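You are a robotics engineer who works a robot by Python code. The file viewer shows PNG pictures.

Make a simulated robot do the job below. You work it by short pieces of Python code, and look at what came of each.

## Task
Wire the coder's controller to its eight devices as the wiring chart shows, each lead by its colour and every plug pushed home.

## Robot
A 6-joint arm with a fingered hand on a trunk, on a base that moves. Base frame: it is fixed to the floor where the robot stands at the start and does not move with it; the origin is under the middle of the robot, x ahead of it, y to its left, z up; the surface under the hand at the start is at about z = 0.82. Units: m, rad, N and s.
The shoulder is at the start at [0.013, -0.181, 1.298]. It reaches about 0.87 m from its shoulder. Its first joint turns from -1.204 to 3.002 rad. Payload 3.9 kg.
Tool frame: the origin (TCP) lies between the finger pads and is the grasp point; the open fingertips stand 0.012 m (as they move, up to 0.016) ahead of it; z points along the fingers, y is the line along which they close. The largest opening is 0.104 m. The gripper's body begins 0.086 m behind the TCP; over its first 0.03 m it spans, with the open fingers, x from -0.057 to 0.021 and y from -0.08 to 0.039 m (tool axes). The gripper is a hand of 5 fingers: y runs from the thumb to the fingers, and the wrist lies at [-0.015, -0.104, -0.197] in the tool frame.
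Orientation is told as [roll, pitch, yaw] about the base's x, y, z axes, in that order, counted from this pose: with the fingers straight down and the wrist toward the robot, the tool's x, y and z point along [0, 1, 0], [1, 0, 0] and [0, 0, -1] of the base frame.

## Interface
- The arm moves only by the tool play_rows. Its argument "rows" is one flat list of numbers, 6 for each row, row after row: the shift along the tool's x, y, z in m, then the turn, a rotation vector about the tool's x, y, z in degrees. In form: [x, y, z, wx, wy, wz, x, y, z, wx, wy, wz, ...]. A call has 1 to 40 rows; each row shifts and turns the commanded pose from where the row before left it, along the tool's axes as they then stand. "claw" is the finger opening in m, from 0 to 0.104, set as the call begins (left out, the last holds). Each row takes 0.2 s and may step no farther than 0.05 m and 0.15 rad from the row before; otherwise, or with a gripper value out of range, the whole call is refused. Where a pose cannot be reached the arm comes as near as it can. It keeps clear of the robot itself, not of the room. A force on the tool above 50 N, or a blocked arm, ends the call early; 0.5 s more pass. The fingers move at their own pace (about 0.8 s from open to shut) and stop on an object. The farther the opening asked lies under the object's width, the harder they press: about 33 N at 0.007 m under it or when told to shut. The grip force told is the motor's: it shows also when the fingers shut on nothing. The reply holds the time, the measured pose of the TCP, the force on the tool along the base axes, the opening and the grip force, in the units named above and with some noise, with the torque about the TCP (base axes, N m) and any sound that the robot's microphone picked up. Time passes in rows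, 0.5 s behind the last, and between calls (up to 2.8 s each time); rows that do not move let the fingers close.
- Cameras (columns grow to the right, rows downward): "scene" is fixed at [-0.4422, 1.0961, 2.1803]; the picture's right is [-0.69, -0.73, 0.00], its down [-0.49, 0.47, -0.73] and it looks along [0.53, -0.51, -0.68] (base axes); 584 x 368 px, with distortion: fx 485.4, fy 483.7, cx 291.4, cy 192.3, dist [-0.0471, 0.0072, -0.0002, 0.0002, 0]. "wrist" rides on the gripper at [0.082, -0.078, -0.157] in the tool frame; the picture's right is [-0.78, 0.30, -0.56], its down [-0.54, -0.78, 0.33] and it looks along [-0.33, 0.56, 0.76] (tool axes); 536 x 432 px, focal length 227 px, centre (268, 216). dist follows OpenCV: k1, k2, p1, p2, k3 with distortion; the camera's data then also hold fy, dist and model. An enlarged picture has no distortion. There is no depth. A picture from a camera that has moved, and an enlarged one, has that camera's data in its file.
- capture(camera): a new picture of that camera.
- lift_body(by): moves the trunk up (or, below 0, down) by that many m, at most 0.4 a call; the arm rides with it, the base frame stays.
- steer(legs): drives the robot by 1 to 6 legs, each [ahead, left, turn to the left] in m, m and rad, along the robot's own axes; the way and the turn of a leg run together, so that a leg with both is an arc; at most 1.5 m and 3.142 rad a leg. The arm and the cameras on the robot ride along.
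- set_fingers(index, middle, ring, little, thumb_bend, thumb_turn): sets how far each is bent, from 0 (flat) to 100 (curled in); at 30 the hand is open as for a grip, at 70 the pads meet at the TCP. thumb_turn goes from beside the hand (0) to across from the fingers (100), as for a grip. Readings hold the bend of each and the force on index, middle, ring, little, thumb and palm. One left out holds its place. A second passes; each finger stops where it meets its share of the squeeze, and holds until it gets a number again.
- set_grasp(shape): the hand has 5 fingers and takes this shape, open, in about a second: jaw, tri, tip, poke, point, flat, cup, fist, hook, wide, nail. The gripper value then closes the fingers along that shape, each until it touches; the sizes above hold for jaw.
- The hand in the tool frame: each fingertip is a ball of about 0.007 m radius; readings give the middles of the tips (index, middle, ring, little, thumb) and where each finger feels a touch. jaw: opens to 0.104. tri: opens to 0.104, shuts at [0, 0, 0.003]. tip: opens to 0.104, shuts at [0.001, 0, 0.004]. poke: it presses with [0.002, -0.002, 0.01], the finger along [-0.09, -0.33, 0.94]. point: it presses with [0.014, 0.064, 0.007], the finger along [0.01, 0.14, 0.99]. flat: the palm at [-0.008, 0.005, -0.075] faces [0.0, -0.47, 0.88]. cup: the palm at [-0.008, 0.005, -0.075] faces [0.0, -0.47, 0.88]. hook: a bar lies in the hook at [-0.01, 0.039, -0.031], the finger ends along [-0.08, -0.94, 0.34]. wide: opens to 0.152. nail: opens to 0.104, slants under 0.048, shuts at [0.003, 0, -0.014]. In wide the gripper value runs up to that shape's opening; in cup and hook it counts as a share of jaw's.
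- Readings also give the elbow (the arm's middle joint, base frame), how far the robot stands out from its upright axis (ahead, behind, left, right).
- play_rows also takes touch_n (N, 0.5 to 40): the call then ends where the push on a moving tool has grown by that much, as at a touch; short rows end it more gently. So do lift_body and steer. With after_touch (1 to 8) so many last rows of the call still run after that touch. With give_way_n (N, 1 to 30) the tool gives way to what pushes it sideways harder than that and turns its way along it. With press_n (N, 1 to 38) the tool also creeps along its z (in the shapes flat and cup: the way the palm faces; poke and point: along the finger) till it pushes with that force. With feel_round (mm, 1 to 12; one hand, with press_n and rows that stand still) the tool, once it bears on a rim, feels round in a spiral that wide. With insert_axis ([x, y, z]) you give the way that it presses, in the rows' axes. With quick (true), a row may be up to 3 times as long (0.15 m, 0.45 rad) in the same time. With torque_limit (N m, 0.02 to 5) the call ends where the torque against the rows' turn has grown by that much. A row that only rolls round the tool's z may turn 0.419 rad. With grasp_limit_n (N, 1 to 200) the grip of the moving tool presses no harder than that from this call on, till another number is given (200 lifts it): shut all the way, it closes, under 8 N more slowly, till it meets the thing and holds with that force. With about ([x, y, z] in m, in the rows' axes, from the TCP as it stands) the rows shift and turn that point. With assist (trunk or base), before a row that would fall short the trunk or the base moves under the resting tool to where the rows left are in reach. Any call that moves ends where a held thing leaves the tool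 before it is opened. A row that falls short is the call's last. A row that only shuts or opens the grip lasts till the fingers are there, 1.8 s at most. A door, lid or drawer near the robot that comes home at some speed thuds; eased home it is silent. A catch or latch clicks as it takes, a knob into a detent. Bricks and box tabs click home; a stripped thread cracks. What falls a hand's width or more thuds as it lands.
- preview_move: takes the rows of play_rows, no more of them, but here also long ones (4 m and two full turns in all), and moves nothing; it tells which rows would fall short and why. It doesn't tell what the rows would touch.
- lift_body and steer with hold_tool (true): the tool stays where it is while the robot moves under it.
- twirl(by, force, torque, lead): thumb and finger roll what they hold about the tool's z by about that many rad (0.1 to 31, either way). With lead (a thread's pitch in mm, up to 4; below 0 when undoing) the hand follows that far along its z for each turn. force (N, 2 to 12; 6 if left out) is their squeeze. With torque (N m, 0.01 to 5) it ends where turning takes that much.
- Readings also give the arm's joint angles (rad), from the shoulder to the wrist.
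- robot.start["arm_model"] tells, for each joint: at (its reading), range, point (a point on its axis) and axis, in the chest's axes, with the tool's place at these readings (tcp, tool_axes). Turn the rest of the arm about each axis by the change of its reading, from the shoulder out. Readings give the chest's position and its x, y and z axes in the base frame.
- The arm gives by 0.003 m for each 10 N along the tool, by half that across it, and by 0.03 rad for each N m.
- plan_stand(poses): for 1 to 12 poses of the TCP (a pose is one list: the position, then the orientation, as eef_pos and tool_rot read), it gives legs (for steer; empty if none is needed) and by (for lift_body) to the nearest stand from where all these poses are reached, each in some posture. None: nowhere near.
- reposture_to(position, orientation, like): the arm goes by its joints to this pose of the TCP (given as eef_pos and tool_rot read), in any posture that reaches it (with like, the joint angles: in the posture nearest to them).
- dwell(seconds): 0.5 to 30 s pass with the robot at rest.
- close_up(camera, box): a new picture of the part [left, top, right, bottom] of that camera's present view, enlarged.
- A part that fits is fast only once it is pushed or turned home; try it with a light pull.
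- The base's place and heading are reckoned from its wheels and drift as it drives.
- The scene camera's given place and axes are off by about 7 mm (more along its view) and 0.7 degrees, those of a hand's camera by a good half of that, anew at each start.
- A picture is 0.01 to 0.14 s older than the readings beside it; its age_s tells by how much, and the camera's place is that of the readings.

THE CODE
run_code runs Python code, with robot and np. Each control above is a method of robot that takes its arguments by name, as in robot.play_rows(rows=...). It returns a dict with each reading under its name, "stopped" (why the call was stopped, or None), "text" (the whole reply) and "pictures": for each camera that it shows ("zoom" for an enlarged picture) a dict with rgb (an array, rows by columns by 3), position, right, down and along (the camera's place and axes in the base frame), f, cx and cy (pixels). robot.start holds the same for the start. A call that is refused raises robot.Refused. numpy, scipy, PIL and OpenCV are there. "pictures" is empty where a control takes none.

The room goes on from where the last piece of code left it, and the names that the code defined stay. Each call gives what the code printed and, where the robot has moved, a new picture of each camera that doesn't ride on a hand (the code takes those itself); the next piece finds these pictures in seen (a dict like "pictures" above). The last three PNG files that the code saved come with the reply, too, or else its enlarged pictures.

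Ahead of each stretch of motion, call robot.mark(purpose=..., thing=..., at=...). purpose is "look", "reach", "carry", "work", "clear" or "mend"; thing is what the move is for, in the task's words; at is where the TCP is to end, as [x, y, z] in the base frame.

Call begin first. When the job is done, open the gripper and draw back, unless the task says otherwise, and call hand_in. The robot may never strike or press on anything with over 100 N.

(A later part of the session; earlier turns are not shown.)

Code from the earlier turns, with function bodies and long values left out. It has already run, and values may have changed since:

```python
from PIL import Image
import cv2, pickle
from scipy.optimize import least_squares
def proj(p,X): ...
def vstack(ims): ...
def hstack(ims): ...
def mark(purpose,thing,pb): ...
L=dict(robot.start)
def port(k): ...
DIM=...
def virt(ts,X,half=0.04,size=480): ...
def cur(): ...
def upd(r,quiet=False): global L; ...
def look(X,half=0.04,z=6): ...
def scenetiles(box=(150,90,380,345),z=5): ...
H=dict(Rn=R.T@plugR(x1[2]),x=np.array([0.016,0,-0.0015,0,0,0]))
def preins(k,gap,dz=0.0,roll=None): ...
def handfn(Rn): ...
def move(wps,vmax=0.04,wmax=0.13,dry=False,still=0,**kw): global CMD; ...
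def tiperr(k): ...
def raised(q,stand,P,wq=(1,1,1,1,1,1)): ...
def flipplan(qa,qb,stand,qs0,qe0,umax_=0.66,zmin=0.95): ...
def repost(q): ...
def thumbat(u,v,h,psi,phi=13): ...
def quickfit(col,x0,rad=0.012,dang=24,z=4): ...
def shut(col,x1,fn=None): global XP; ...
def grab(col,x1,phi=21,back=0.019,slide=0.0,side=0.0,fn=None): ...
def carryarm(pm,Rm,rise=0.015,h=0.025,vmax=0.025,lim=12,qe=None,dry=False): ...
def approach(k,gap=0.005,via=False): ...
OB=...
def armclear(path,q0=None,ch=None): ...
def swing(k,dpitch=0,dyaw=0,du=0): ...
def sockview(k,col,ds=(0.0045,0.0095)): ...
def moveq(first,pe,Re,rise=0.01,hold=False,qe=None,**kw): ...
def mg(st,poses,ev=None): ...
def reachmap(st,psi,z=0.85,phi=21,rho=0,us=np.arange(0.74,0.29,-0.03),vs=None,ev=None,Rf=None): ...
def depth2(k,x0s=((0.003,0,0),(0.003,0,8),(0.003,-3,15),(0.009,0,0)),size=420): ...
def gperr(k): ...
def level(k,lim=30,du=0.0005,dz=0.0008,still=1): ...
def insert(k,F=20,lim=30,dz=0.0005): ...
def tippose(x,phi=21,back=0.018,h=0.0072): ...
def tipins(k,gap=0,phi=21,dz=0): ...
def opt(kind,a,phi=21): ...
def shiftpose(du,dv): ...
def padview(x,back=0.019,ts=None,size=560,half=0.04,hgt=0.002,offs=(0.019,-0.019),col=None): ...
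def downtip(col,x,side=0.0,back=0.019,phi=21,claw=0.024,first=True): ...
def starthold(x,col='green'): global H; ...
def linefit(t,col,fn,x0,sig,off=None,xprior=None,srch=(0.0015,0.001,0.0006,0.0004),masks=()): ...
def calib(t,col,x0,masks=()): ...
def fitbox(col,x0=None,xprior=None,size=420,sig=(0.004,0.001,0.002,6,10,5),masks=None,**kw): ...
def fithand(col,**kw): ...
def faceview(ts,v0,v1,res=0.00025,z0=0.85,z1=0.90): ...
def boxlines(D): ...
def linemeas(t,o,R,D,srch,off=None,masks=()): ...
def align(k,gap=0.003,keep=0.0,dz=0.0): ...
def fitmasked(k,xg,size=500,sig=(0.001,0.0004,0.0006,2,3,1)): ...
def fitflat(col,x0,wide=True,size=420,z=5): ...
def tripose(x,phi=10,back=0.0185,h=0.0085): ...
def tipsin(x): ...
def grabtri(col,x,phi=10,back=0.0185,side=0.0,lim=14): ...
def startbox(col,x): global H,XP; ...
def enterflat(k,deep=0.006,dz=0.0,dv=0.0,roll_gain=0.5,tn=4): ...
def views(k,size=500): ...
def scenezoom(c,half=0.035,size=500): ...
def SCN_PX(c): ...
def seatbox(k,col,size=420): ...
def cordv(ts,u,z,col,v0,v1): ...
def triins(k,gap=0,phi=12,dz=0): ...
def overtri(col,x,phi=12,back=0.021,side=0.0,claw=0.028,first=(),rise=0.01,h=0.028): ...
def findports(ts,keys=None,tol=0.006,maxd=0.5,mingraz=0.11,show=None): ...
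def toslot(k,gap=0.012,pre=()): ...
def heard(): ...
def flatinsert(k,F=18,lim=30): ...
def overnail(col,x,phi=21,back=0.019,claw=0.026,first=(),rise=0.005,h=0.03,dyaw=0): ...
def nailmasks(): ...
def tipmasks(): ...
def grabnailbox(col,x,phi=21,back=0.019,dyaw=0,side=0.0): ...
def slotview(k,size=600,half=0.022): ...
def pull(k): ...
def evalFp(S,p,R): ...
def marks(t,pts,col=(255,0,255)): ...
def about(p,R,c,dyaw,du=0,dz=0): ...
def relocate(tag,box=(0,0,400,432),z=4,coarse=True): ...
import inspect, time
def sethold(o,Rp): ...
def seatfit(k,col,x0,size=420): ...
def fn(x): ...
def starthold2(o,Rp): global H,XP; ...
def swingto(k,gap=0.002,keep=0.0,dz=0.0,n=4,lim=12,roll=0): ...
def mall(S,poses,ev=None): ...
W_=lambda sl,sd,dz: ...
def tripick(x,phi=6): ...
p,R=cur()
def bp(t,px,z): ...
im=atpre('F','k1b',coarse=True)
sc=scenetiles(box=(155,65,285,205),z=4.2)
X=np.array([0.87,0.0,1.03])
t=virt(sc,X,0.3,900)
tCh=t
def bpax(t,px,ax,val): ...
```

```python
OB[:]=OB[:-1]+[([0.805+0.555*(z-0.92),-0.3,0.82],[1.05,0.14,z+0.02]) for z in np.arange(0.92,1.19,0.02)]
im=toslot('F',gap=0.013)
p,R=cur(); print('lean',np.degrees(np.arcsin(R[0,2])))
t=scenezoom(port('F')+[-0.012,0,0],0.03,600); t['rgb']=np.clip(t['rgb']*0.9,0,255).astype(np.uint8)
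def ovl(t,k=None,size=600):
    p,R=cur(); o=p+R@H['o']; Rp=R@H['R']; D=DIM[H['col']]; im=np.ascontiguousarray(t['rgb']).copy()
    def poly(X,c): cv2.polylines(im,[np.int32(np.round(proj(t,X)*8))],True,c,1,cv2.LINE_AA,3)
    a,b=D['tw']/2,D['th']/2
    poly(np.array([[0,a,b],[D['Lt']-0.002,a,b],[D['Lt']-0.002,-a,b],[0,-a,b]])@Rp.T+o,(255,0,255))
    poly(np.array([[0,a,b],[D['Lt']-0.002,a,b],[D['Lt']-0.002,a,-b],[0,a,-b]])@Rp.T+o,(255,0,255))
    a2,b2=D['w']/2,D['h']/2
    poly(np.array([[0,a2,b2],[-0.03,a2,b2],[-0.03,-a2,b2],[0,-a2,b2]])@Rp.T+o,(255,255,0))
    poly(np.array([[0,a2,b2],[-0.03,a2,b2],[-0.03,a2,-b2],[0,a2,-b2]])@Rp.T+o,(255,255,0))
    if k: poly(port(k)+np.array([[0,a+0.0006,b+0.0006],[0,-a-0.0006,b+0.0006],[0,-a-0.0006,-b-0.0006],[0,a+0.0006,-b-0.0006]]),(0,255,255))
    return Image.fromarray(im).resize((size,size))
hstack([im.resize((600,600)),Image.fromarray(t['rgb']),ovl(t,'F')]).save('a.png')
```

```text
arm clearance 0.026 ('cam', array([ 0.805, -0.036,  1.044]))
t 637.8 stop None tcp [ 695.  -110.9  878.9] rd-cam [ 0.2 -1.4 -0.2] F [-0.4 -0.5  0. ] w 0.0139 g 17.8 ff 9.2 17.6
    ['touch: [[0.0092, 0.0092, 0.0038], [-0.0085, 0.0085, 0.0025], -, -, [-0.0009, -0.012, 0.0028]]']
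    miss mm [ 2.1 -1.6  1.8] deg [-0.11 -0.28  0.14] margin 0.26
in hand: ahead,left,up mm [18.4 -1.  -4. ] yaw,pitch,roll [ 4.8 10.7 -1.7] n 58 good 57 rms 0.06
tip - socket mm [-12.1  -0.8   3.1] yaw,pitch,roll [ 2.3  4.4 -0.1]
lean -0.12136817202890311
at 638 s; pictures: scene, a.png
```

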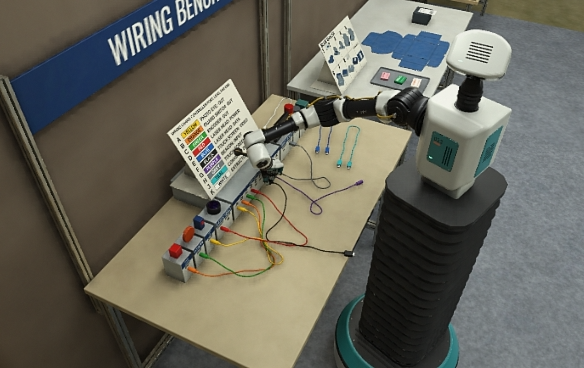

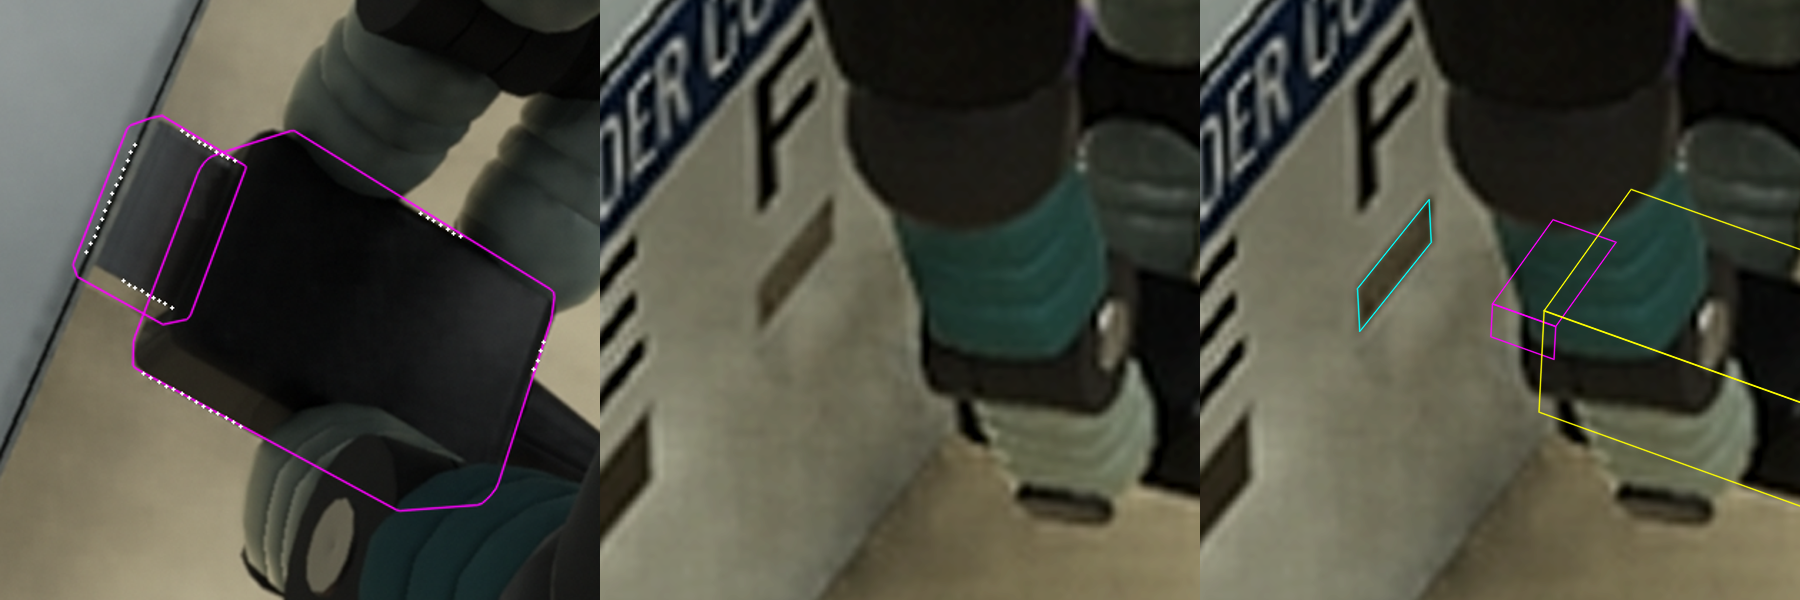

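```python
def gam(t,g=0.55,k=1.0):
    t=dict(t); t['rgb']=np.clip(255*k*(t['rgb']/255.)**g,0,255).astype(np.uint8); return t
p,R=cur(); o=p+R@H['o']; Rp=R@H['R']; c=o-0.010*Rp[:,0]
def avgview(c,half,size,n=3):
    ts=[virt([look(c,z=6)],c,half,size) for _ in range(n)]; t=dict(ts[0]); t['rgb']=np.mean([q['rgb'] for q in ts],0).astype(np.uint8); return t
tW=avgview(c,0.025,900)
tS=[scenezoom(o+[-0.004,0.005,0],0.018,900) for _ in range(3)]; t_=dict(tS[0]); t_['rgb']=np.mean([q['rgb'] for q in tS],0).astype(np.uint8); tS=t_
hstack([Image.fromarray(gam(tW,0.5)['rgb']),Image.fromarray(gam(tS,0.8)['rgb'])]).save('a.png')
```

```text
at 638 s; pictures: a.png
```

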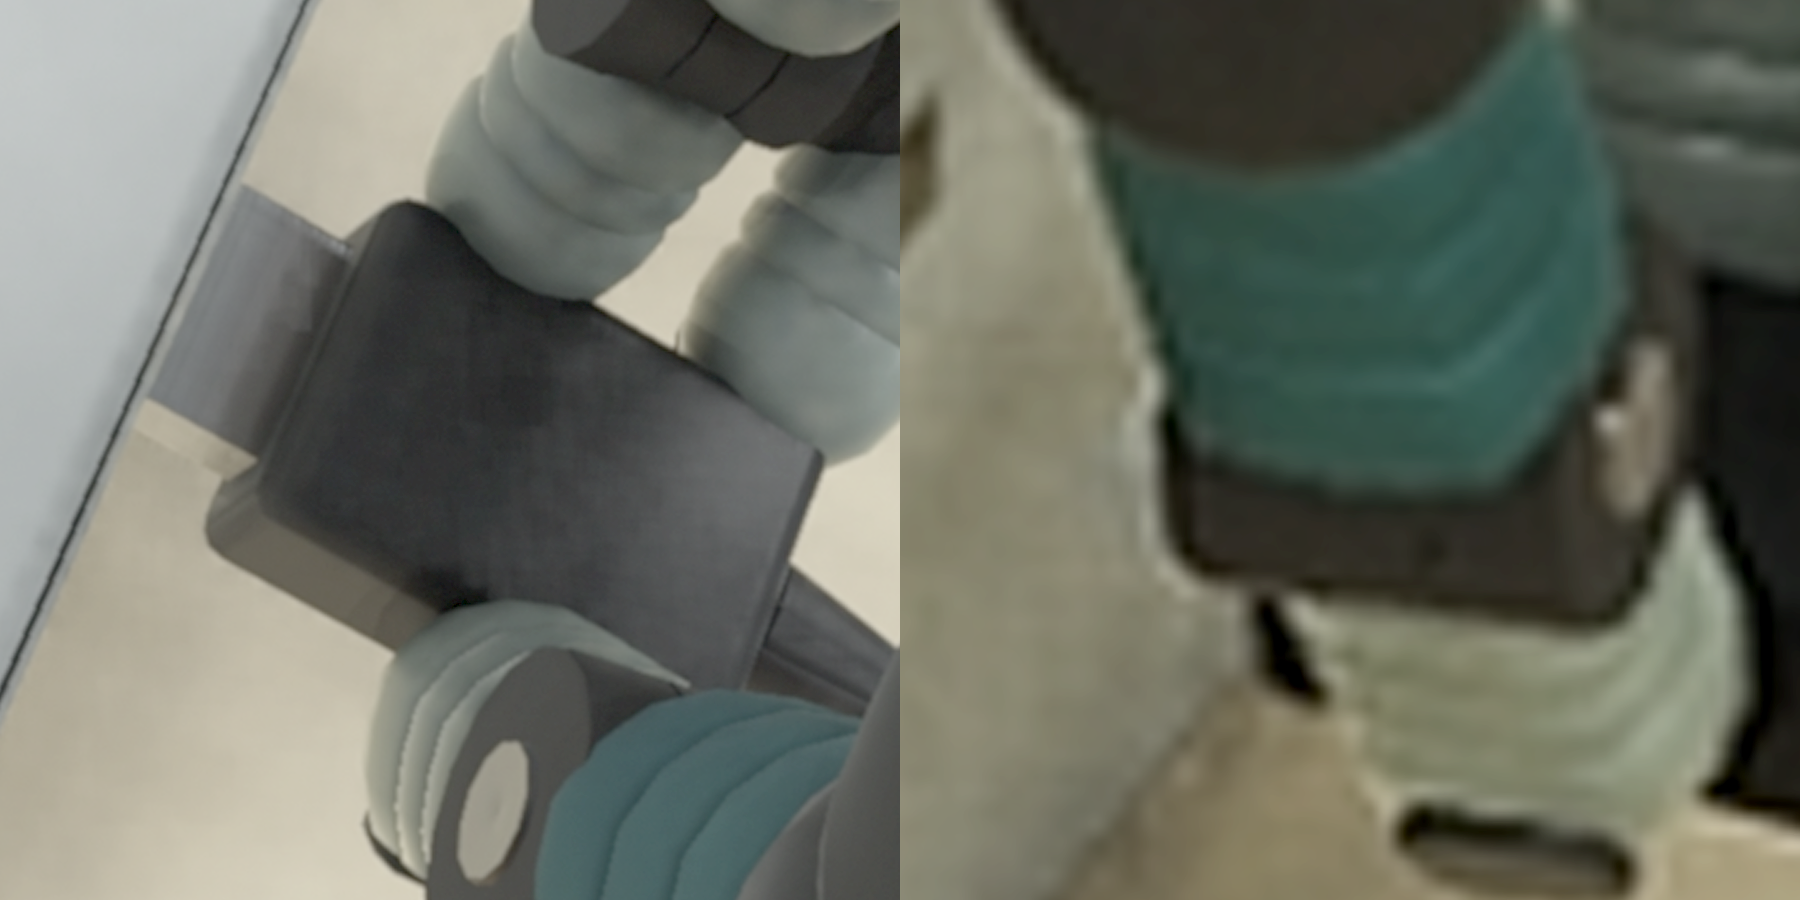

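```python
print(H['off'])
fn,mid=handfn(H['Rn']); D=DIM['black']; w,h,tw,th=D['w']/2,D['h']/2,D['tw']/2,D['th']/2
# (camera, 3D line a, b in plug frame, pixels)
obs=[(tW,[0,-w+0.0002,h-0.0008],[-0.03,-w+0.0002,h-0.0008],[(425,207),(600,307),(680,356)]),
     (tW,[0,w-0.0001,-h+0.0008],[-0.03,w-0.0001,-h+0.0008],[(222,559),(392,650)]),
     (tW,[-0.0297,-w,h-0.001],[-0.0297,w,h-0.001],[(821,470),(792,560),(749,685)]),
     (tW,[0,-tw,th],[0.007,-tw,th],[(245,185),(345,242)]),
     (tW,[0,tw,th],[0.007,tw,th],[(149,401),(253,456)]),
     (tW,[0,tw,-th],[0.007,tw,-th],[(135,428),(218,473)]),
     (tW,[0,-tw,th],[0,tw,th],[(349,256),(259,456)])]
obsS=[(tS,[0,w-0.001,-h],[0,w-0.001,h],[(355,610),(358,645)]),(tS,[0,w-0.0005,-h+0.0005],[-0.03,w-0.0005,-h+0.0005],[(400,690),(420,700)])]
def manfit(obs,x0,sig=(0.004,0.001,0.003,6,10,4),xp=None):
    xp=x0 if xp is None else xp
    def res(x):
        o,R=fn(x); r=[]
        for t,a,b,px in obs:
            P=proj(t,np.array([a,b])@R.T+o); T=P[1]-P[0]; N=np.array([T[1],-T[0]])/np.linalg.norm(T); pxm=t['f']/np.linalg.norm(o-t['position'])
            r+=list((np.array(px)-P[0])@N/pxm/(0.0001 if t is not tS else 0.0004))
        return np.r_[r,(x-xp)/np.array(sig)]
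    so=least_squares(res,x0,x_scale='jac'); print((so.x*[1000,1000,1000,1,1,1]).round(1),so.fun.round(1)); return so.x
x0=np.array([0.0199,-0.0006,-0.003,2.5,6,-1.5])
xa=manfit(obs,x0); xb=manfit(obs+obsS,x0)
def sethx(x):
    o,Rp=handfn(H['Rn'])[0](x); p,Rt=cur(); H.update(x=np.array(x),o=Rt.T@(o-p),R=Rt.T@Rp)
ims=[]
for x in (xa,xb):
    sethx(x); tiperr('F'); ims.append(hstack([ovl(gam(tW,0.5),size=500),ovl(gam(tS,0.8),size=500)]))
vstack(ims).save('a.png')
```

```text
{'tipfar': -0.0004172346812563049, 'tipnear': -7.983910466002441e-05, 'tipfront': -0.0005796996969925035, 'front': 5.4759238234556454e-05, 'far': -0.00030287788546796014, 'near': 2.3497958833435256e-06}
[18.6 -1.5 -5.2  0.8  0.1  0.6] [-2.3 -0.9 -1.8  0.7  1.7 -1.8  0.8  2.9 -0.8 -1.3  0.4 -1.1  0.3 -0.2 -0.8 -1.  -0.3 -0.9 -0.7 -0.3 -0.6  0.5]
[18.6 -1.5 -5.2  0.8  0.1  0.6] [-2.3 -0.9 -1.8  0.7  1.7 -1.8  0.8  2.9 -0.8 -1.4  0.4 -1.1  0.3 -0.2 -0.8 -1.   0.3  0.5 -0.2 -0.6 -0.3 -0.9 -0.7 -0.3 -0.6  0.5]
tip - socket mm [-13.   -3.   -3.2] yaw,pitch,roll [-1.5 -6.3  1.7]
tip - socket mm [-13.   -3.   -3.2] yaw,pitch,roll [-1.5 -6.3  1.7]
at 638 s; pictures: a.png
```

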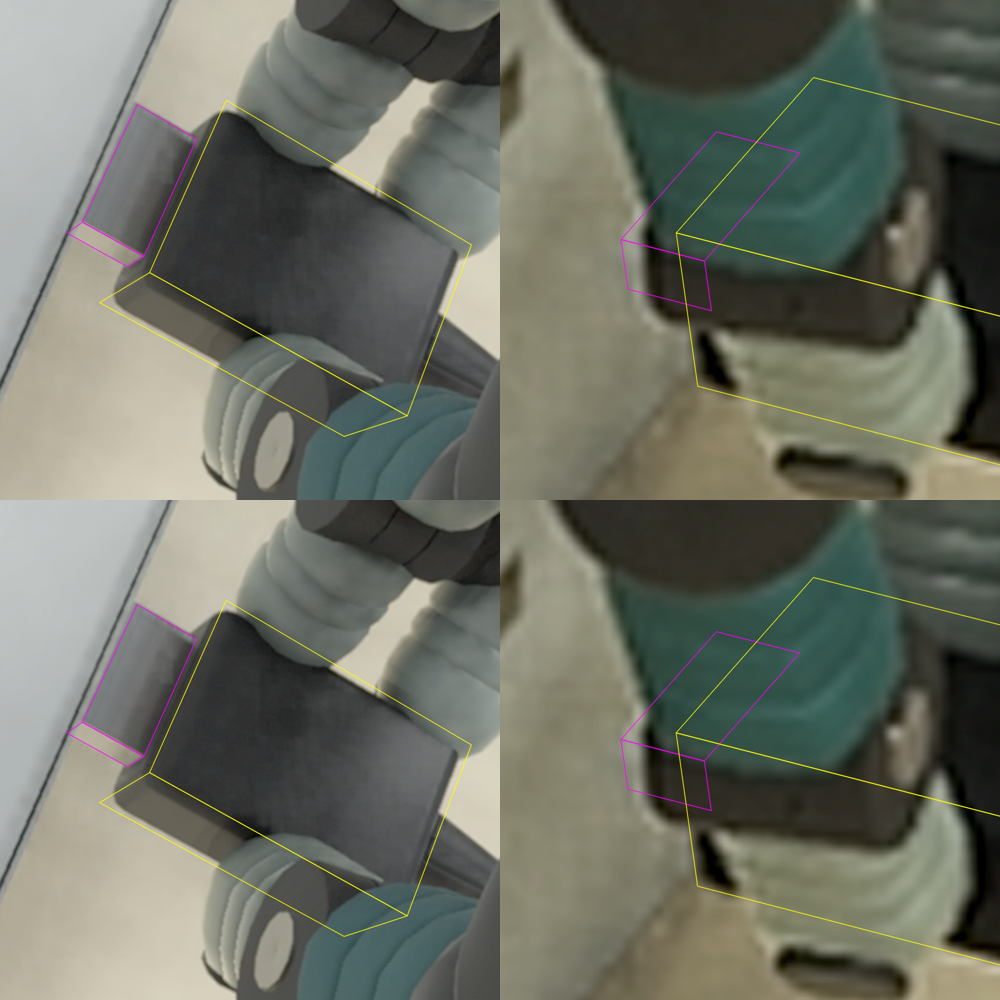

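```python
tp=np.array(L['fingertips']); print(tp[[0,1,4]],(tp[4]+(tp[0]+tp[1])/2)/2,H['mid'])
sethx([0.0192,-0.001,-0.0042,0.8,0.1,0.0])
move([preins('F',0.012)],vmax=0.004,wmax=0.05); tiperr('F')
p,R=cur(); o=p+R@H['o']; Rp=R@H['R']; c=o-0.010*Rp[:,0]
def avgscene(c,half,size,n=3):
    ts=[scenezoom(c,half,size) for _ in range(n)]; t=dict(ts[0]); t['rgb']=np.mean([q['rgb'] for q in ts],0).astype(np.uint8); return t
tW=avgview(c,0.025,900); tS=avgscene(o+[0.006,0.005,0],0.018,900)
hstack([Image.fromarray(gam(tW,0.5)['rgb']),Image.fromarray(gam(tS,0.9)['rgb'])]).save('a.png')
hstack([ovl(gam(tW,0.5),size=700),ovl(gam(tS,0.9),'F',size=700)]).save('b.png')
```

```text
[[ 0.009  0.015  0.005]
 [-0.009  0.014  0.003]
 [-0.001 -0.016  0.003]] [-0.    -0.001  0.004] [ 0.    -0.001  0.003]
t 639.1 stop None tcp [ 693.7 -107.3  877.5] rd-cam [-0.5 -2.3  1.1] F [-0.  -0.5 -0.4] w 0.0139 g 18.3 ff 9.1 17.6
    ['touch: [[0.0089, 0.0094, 0.004], [-0.0096, 0.009, 0.0032], -, -, [-0.001, -0.0117, 0.0029]]']
    miss mm [-0.5  1.5 -0.6] deg [0.29 0.15 0.01] margin 0.27
tip - socket mm [-12.6   1.6  -0.7] yaw,pitch,roll [ 0.  -0.2  0.3]
at 639 s; pictures: scene, a.png, b.png
```

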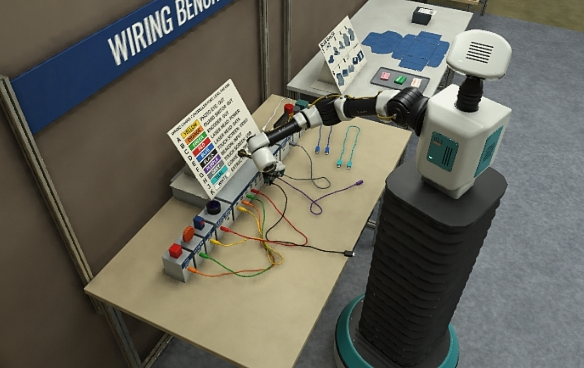

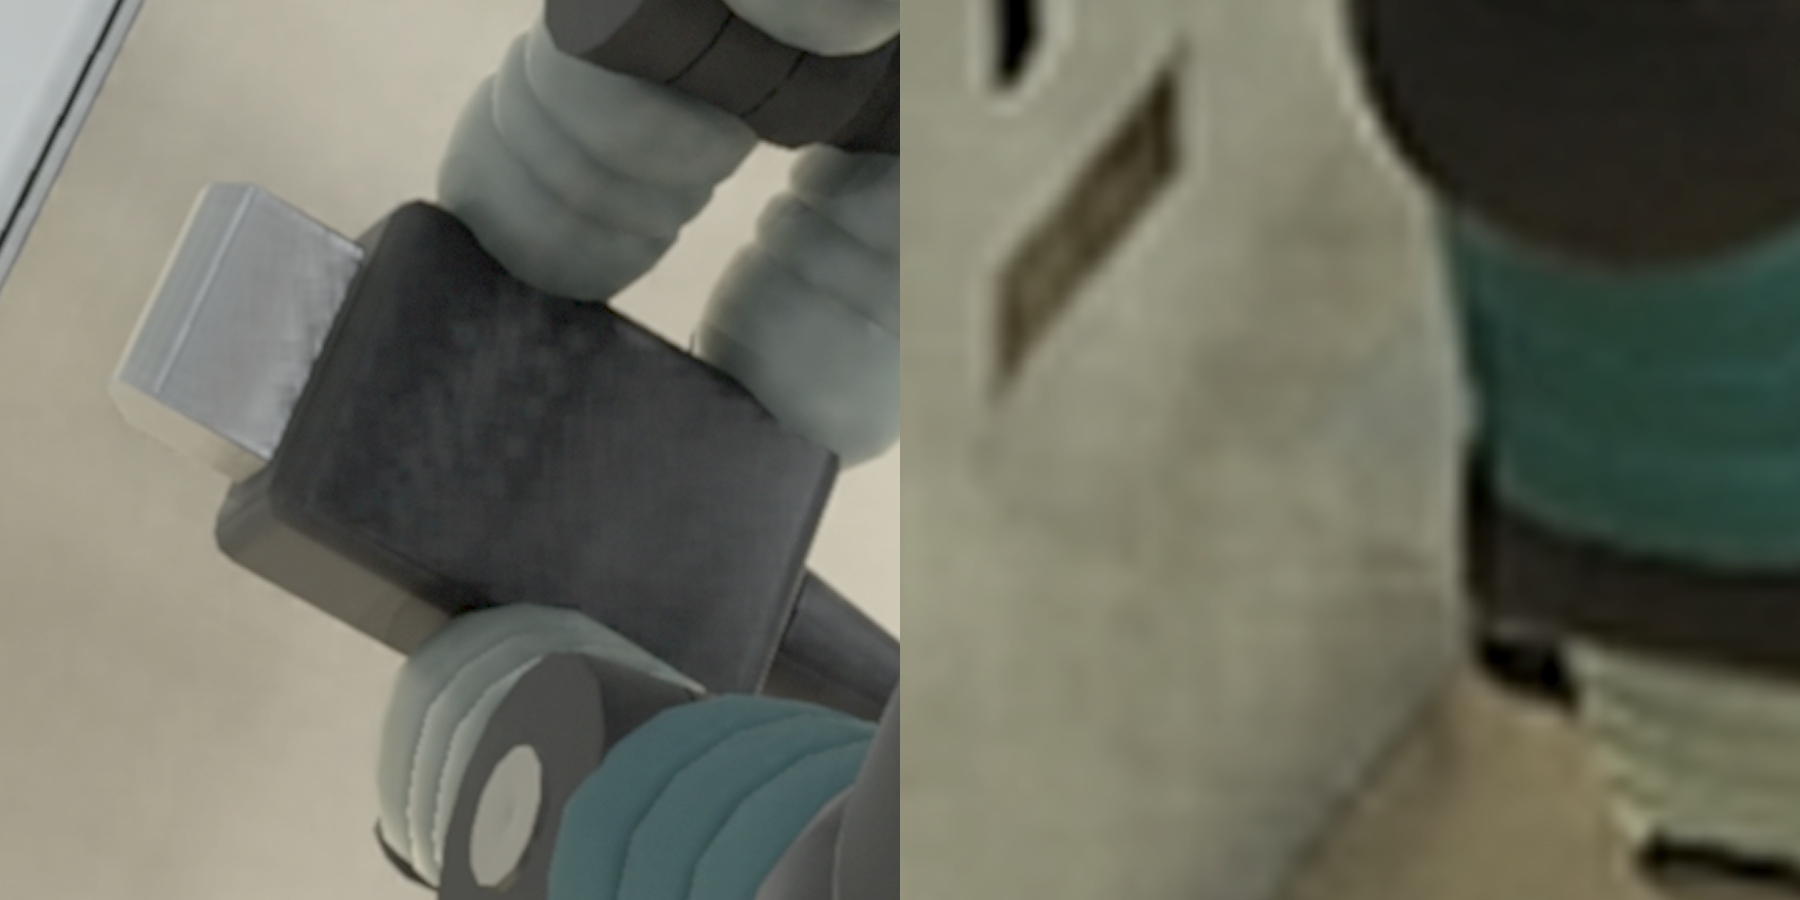

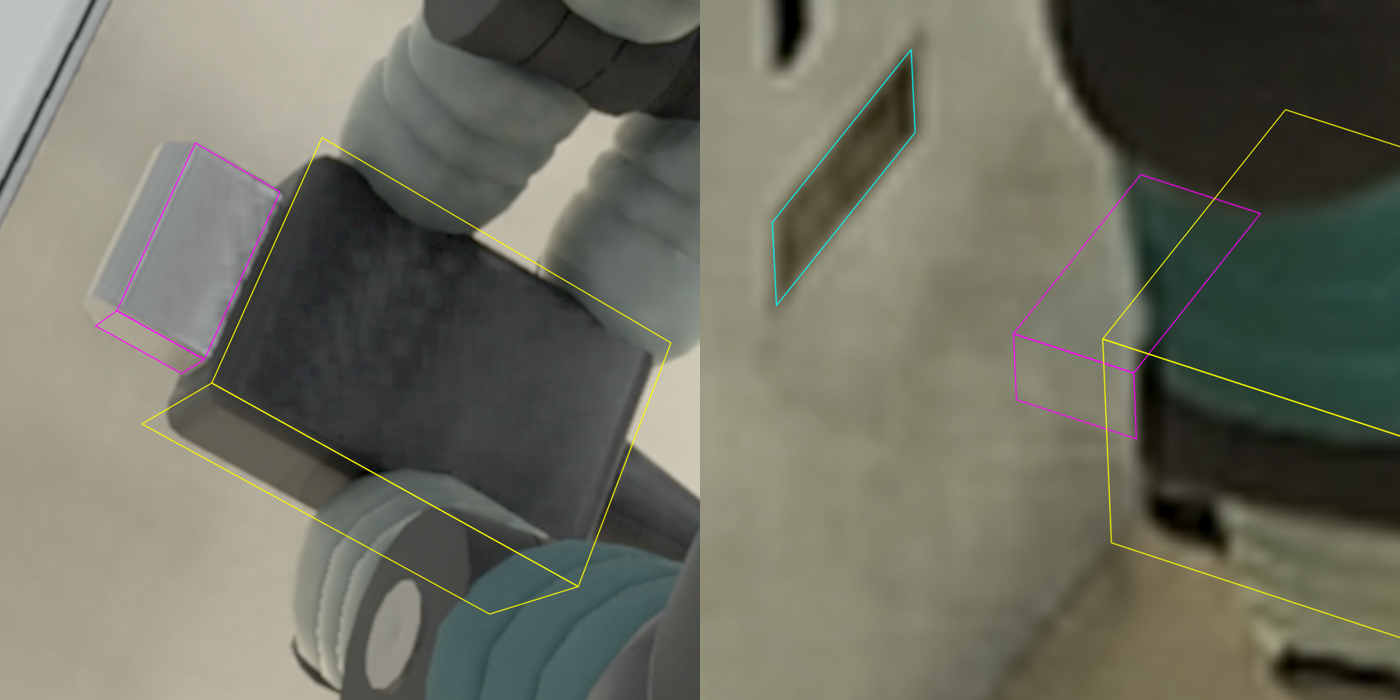

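```python
def creep(k,gap,dv=0.0,dz=0.0,gain=1.0,**kw):
    p,R=cur(); Rp=R@H['R']; e=p+R@H['o']+Rp[:,0]*DIM[H['col']]['Lt']-port(k)
    d=np.array([-gap-e[0],gain*(dv-e[1]),gain*(dz-e[2])]); move([(p+d,R)],vmax=0.003,**kw); return tiperr(k)
e=creep('F',0.004,0.0006,0.0008)
if np.hypot(e[1]-0.0006,e[2]-0.0008)>0.0006: e=creep('F',0.002,0.0006,0.0008,gain=0.8)
p,R=cur(); move([(p+[0.006-e[0],0.7*(0.0006-e[1]),0.7*(0.0008-e[2])],R)],vmax=0.002,touch_n=4); e=tiperr('F')
tS=avgscene(port('F')+[-0.006,0.003,0],0.02,700)
hstack([Image.fromarray(gam(tS,0.9)['rgb']),ovl(gam(tS,0.9),'F',size=700)]).save('a.png')
```

```text
t 640.3 stop None tcp [ 701.1 -108.5  879.7] rd-cam [ 0.8 -2.9 -0.9] F [-0.3  0.2 -0.6] w 0.0136 g 18.0 ff 9.2 17.3
    ['touch: [[0.0094, 0.0091, 0.0037], [-0.009, 0.0089, 0.0023], -, -, [-0.0015, -0.0127, 0.0026]]']
    miss mm [-1.2 -0.3  0.7] deg [ 0.02  0.06 -0.09] margin 0.29
tip - socket mm [-5.2  0.3  1.5] yaw,pitch,roll [-0.1 -0.2  0.3]
t 641.0 stop None tcp [ 703.9 -109.8  878.4] rd-cam [ 2.1 -1.9 -0.2] F [-0.3  0.3  0.3] w 0.0136 g 17.8 ff 9.2 17.4
    ['touch: [[0.0093, 0.0097, 0.0043], [-0.0086, 0.008, 0.0032], -, -, [-0.0015, -0.0122, 0.0025]]']
    miss mm [-0.4 -1.5 -0.8] deg [0.01 0.04 0.06] margin 0.29
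tip - socket mm [-2.4 -0.9  0.1] yaw,pitch,roll [-0.  -0.2  0.3]
t 642.6 stop stopped in row 5: the force on the tool changed by as much as was asked; the commanded pose now lies on the row's line, as far along as the tool got tcp [ 708.7 -107.   878.7] rd-cam [ 1.1 -2.2 -0.3] F [-1.1 -0.5 -0.3] w 0.0144 g 18.4 ff 9.6 17.7
    ['touch: [[0.0078, 0.0088, 0.0041], [-0.0088, 0.0087, 0.0032], -, -, [-0.0004, -0.0121, 0.0024]]', "stopped in row 5: the force on the tool changed by as much as was asked; the commanded pose now lies on the row's line, as far along as the tool got"]
    miss mm [-3.6  1.7 -0.2] deg [ 0.02 -0.05  0.07] margin 0.30
tip - socket mm [2.4 1.9 0.4] yaw,pitch,roll [ 0.  -0.2  0.3]
at 643 s; pictures: scene, a.png
```

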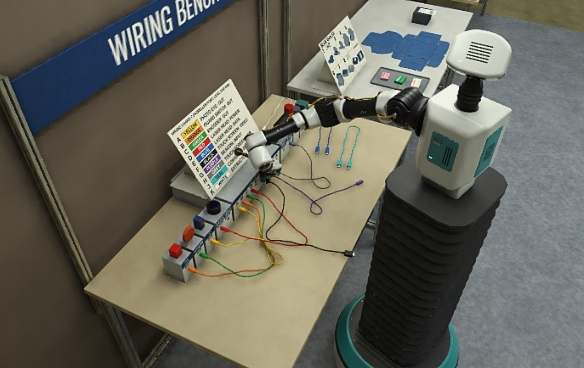

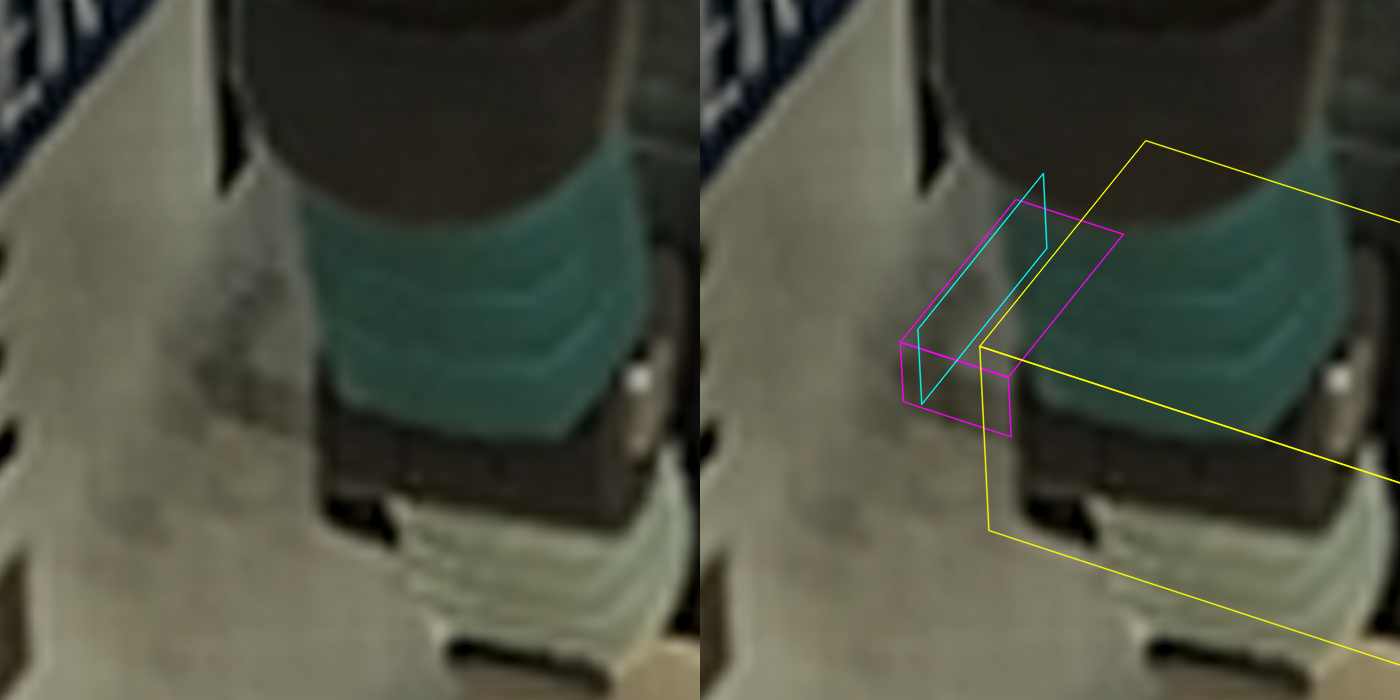

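```python
def slide(k,d,n=4,F=4,still=3,**kw):
    p,R=cur(); rows=list(np.tile(np.r_[R.T@np.array(d)/n,0,0,0],n))+[0.]*6*still
    upd(robot.play_rows(rows=[float(q) for q in rows],press_n=F,insert_axis=[float(q) for q in R.T@np.array([1.,0,0])],**kw)); return tiperr(k)
e=slide('F',[0,-0.0008,0.0002],n=3,F=4,still=3,claw=0.0,grasp_limit_n=24)
tS=avgscene(port('F')+[-0.006,0.003,0],0.02,600); p,R=cur(); c=p+R@H['o']-0.012*(R@H['R'])[:,0]; tW=avgview(c,0.025,600)
hstack([Image.fromarray(gam(tS,0.9)['rgb']),ovl(gam(tS,0.9),'F',size=600),ovl(gam(tW,0.5),size=600)]).save('a.png')
```

```text
t 643.9 stop None tcp [ 708.2 -108.6  879.6] rd-cam [ 0.8 -0.9 -0.2] F [-3.2  0.3  0.3] w 0.0144 g 23.7 ff 10.4 22.0
    ['mean force: [-3.44, -0.88, -0.32]', 'touch: [[0.0071, 0.0089, 0.0042], [-0.0083, 0.0088, 0.0037], -, -, [-0.0012, -0.0118, 0.0028]]']
tip - socket mm [1.9 0.2 1.3] yaw,pitch,roll [-0.  -0.3  0.3]
at 644 s; pictures: scene, a.png
```

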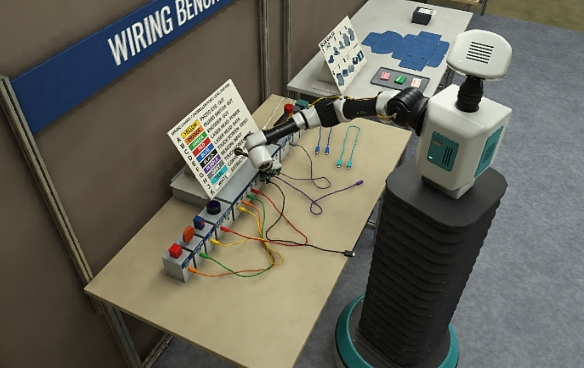

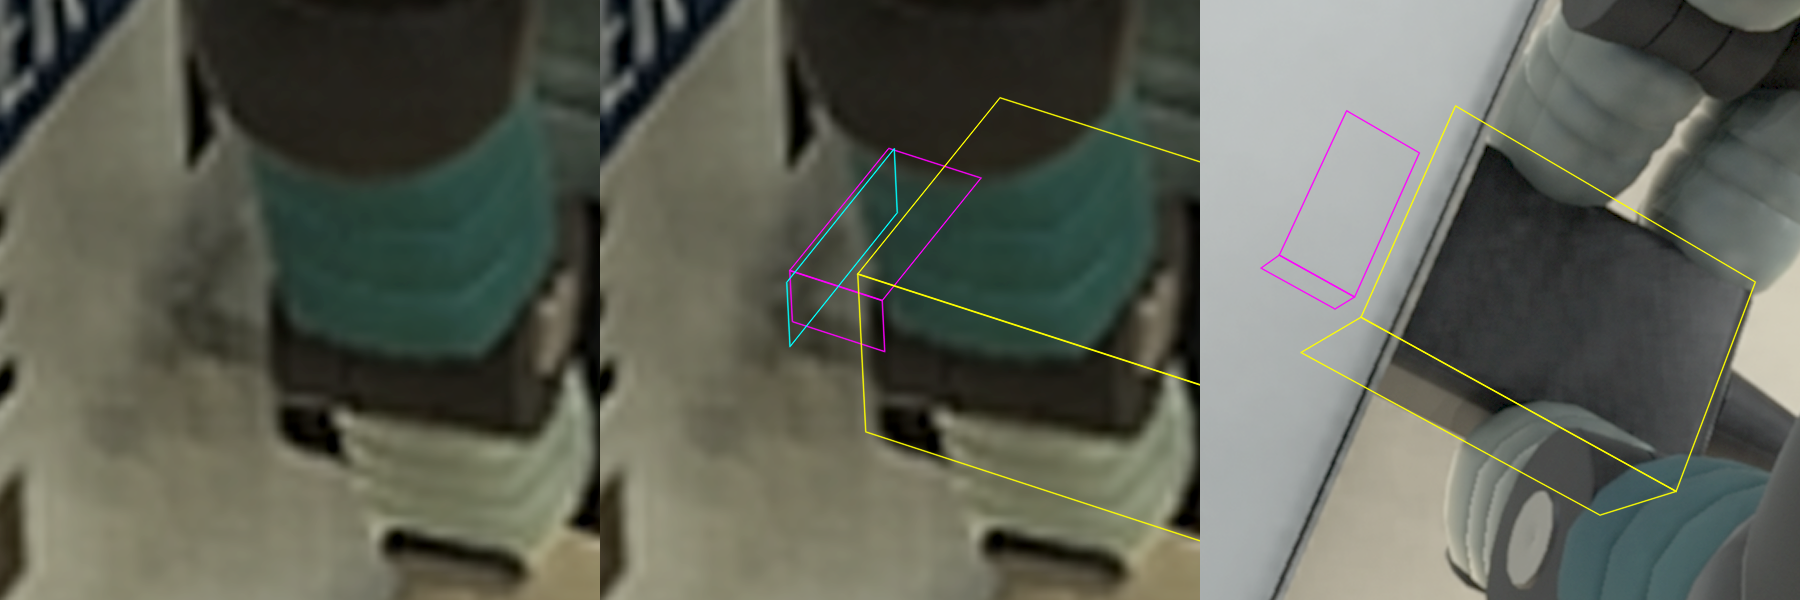

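```python
e=slide('F',[0,0.0,-0.0004],n=2,F=8,still=3,claw=0.0,grasp_limit_n=28)
def both(k,size=600):
    tS=avgscene(port(k)+[-0.006,0.003,0],0.02,size,n=2); p,R=cur(); c=p+R@H['o']-0.012*(R@H['R'])[:,0]; tW=avgview(c,0.025,size,n=2)
    return hstack([Image.fromarray(gam(tS,0.9)['rgb']),ovl(gam(tS,0.9),k,size=size),ovl(gam(tW,0.55),size=size)])
both('F').save('a.png')
```

```text
t 645.1 stop None tcp [ 711.3 -107.2  879.1] rd-cam [-0.5 -1.8  0.8] F [-7.1 -0.7 -0.5] w 0.0134 g 28.0 ff 13.0 26.6
    ['mean force: [-5.7, -2.32, 0.47]', 'touch: [[0.0081, 0.0086, 0.0037], [-0.0105, 0.0079, 0.0029], -, -, [-0.0037, -0.0118, 0.0032]]']
tip - socket mm [5.  1.6 0.8] yaw,pitch,roll [-0.  -0.4  0.3]
at 645 s; pictures: scene, a.png
```

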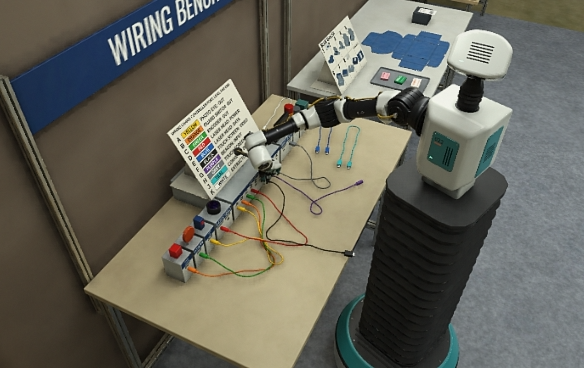

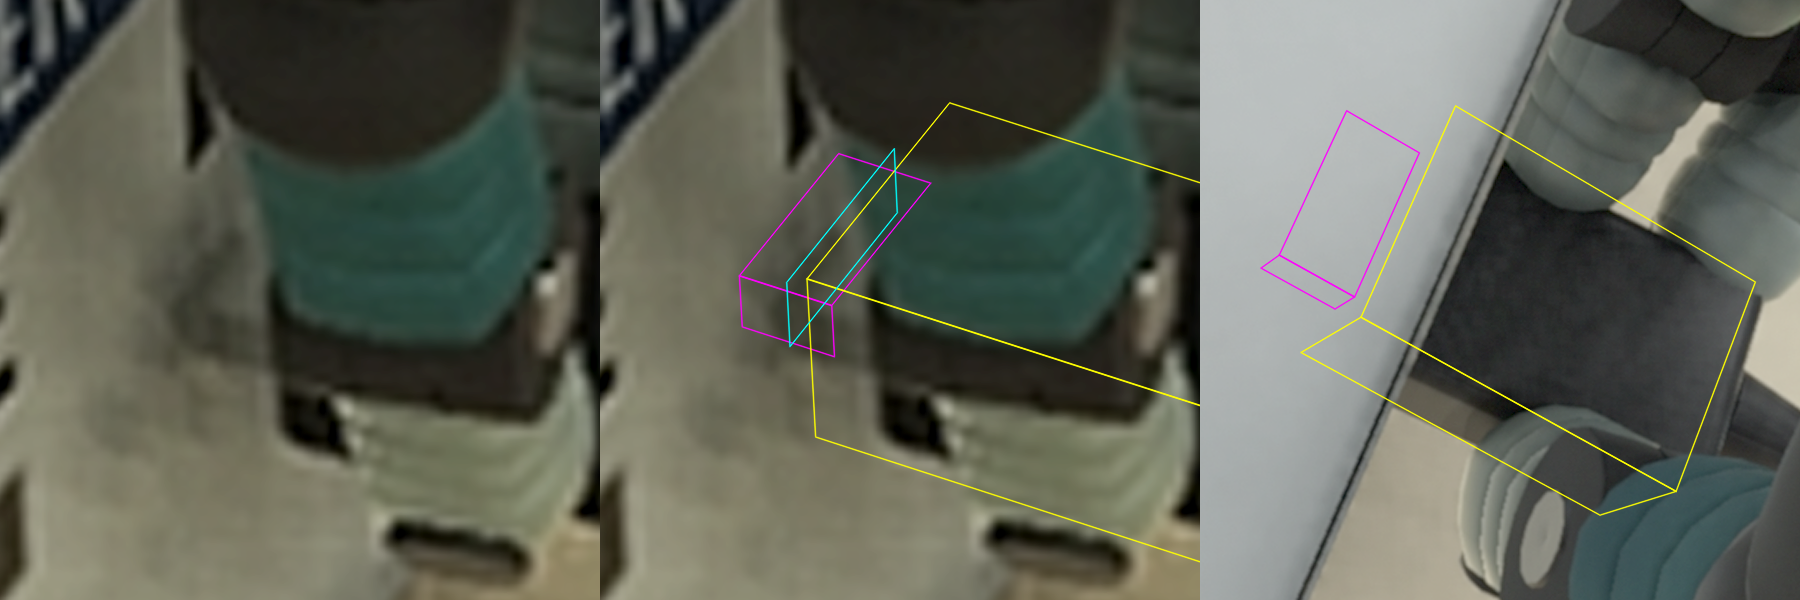

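```python
p,R=cur(); mark('mend','black lead plug at controller socket F',p-[0.012,0,0]); move([(p-[0.0125,0,0],R)],vmax=0.005,claw=0.0,grasp_limit_n=22); tiperr('F')
p,R=cur(); o=p+R@H['o']; Rp=R@H['R']; c=o-0.010*Rp[:,0]
tW=avgview(c,0.025,900,n=3); tS=avgscene(o+[0.006,0.005,0],0.018,900,n=8)
def stretch(t,lo=5,hi=99):
    t=dict(t); a,b=np.percentile(t['rgb'][:,:500],[lo,hi]); t['rgb']=np.clip((t['rgb']-a)/(b-a)*255,0,255).astype(np.uint8); return t
hstack([Image.fromarray(gam(tW,0.5)['rgb']),Image.fromarray(stretch(tS,2)['rgb'])]).save('a.png')
hstack([ovl(gam(tW,0.5),size=700),ovl(stretch(tS,2),'F',size=700)]).save('b.png')
```

```text
t 646.2 stop None tcp [ 700.4 -109.9  879.3] rd-cam [ 1.2 -1.2 -0.3] F [ 0.5 -0.4  0.1] w 0.0127 g 22.5 ff 12.9 21.6
    ['touch: [[0.0079, 0.0093, 0.0047], [-0.0097, 0.0084, 0.0037], -, -, [0.0005, -0.0123, 0.0027]]']
    miss mm [ 1.6 -2.7  0.1] deg [-0.05 -0.31  0.01] margin 0.29
tip - socket mm [-5.9 -1.   1.1] yaw,pitch,roll [-0.  -0.1  0.3]
at 646 s; pictures: scene, a.png, b.png
```

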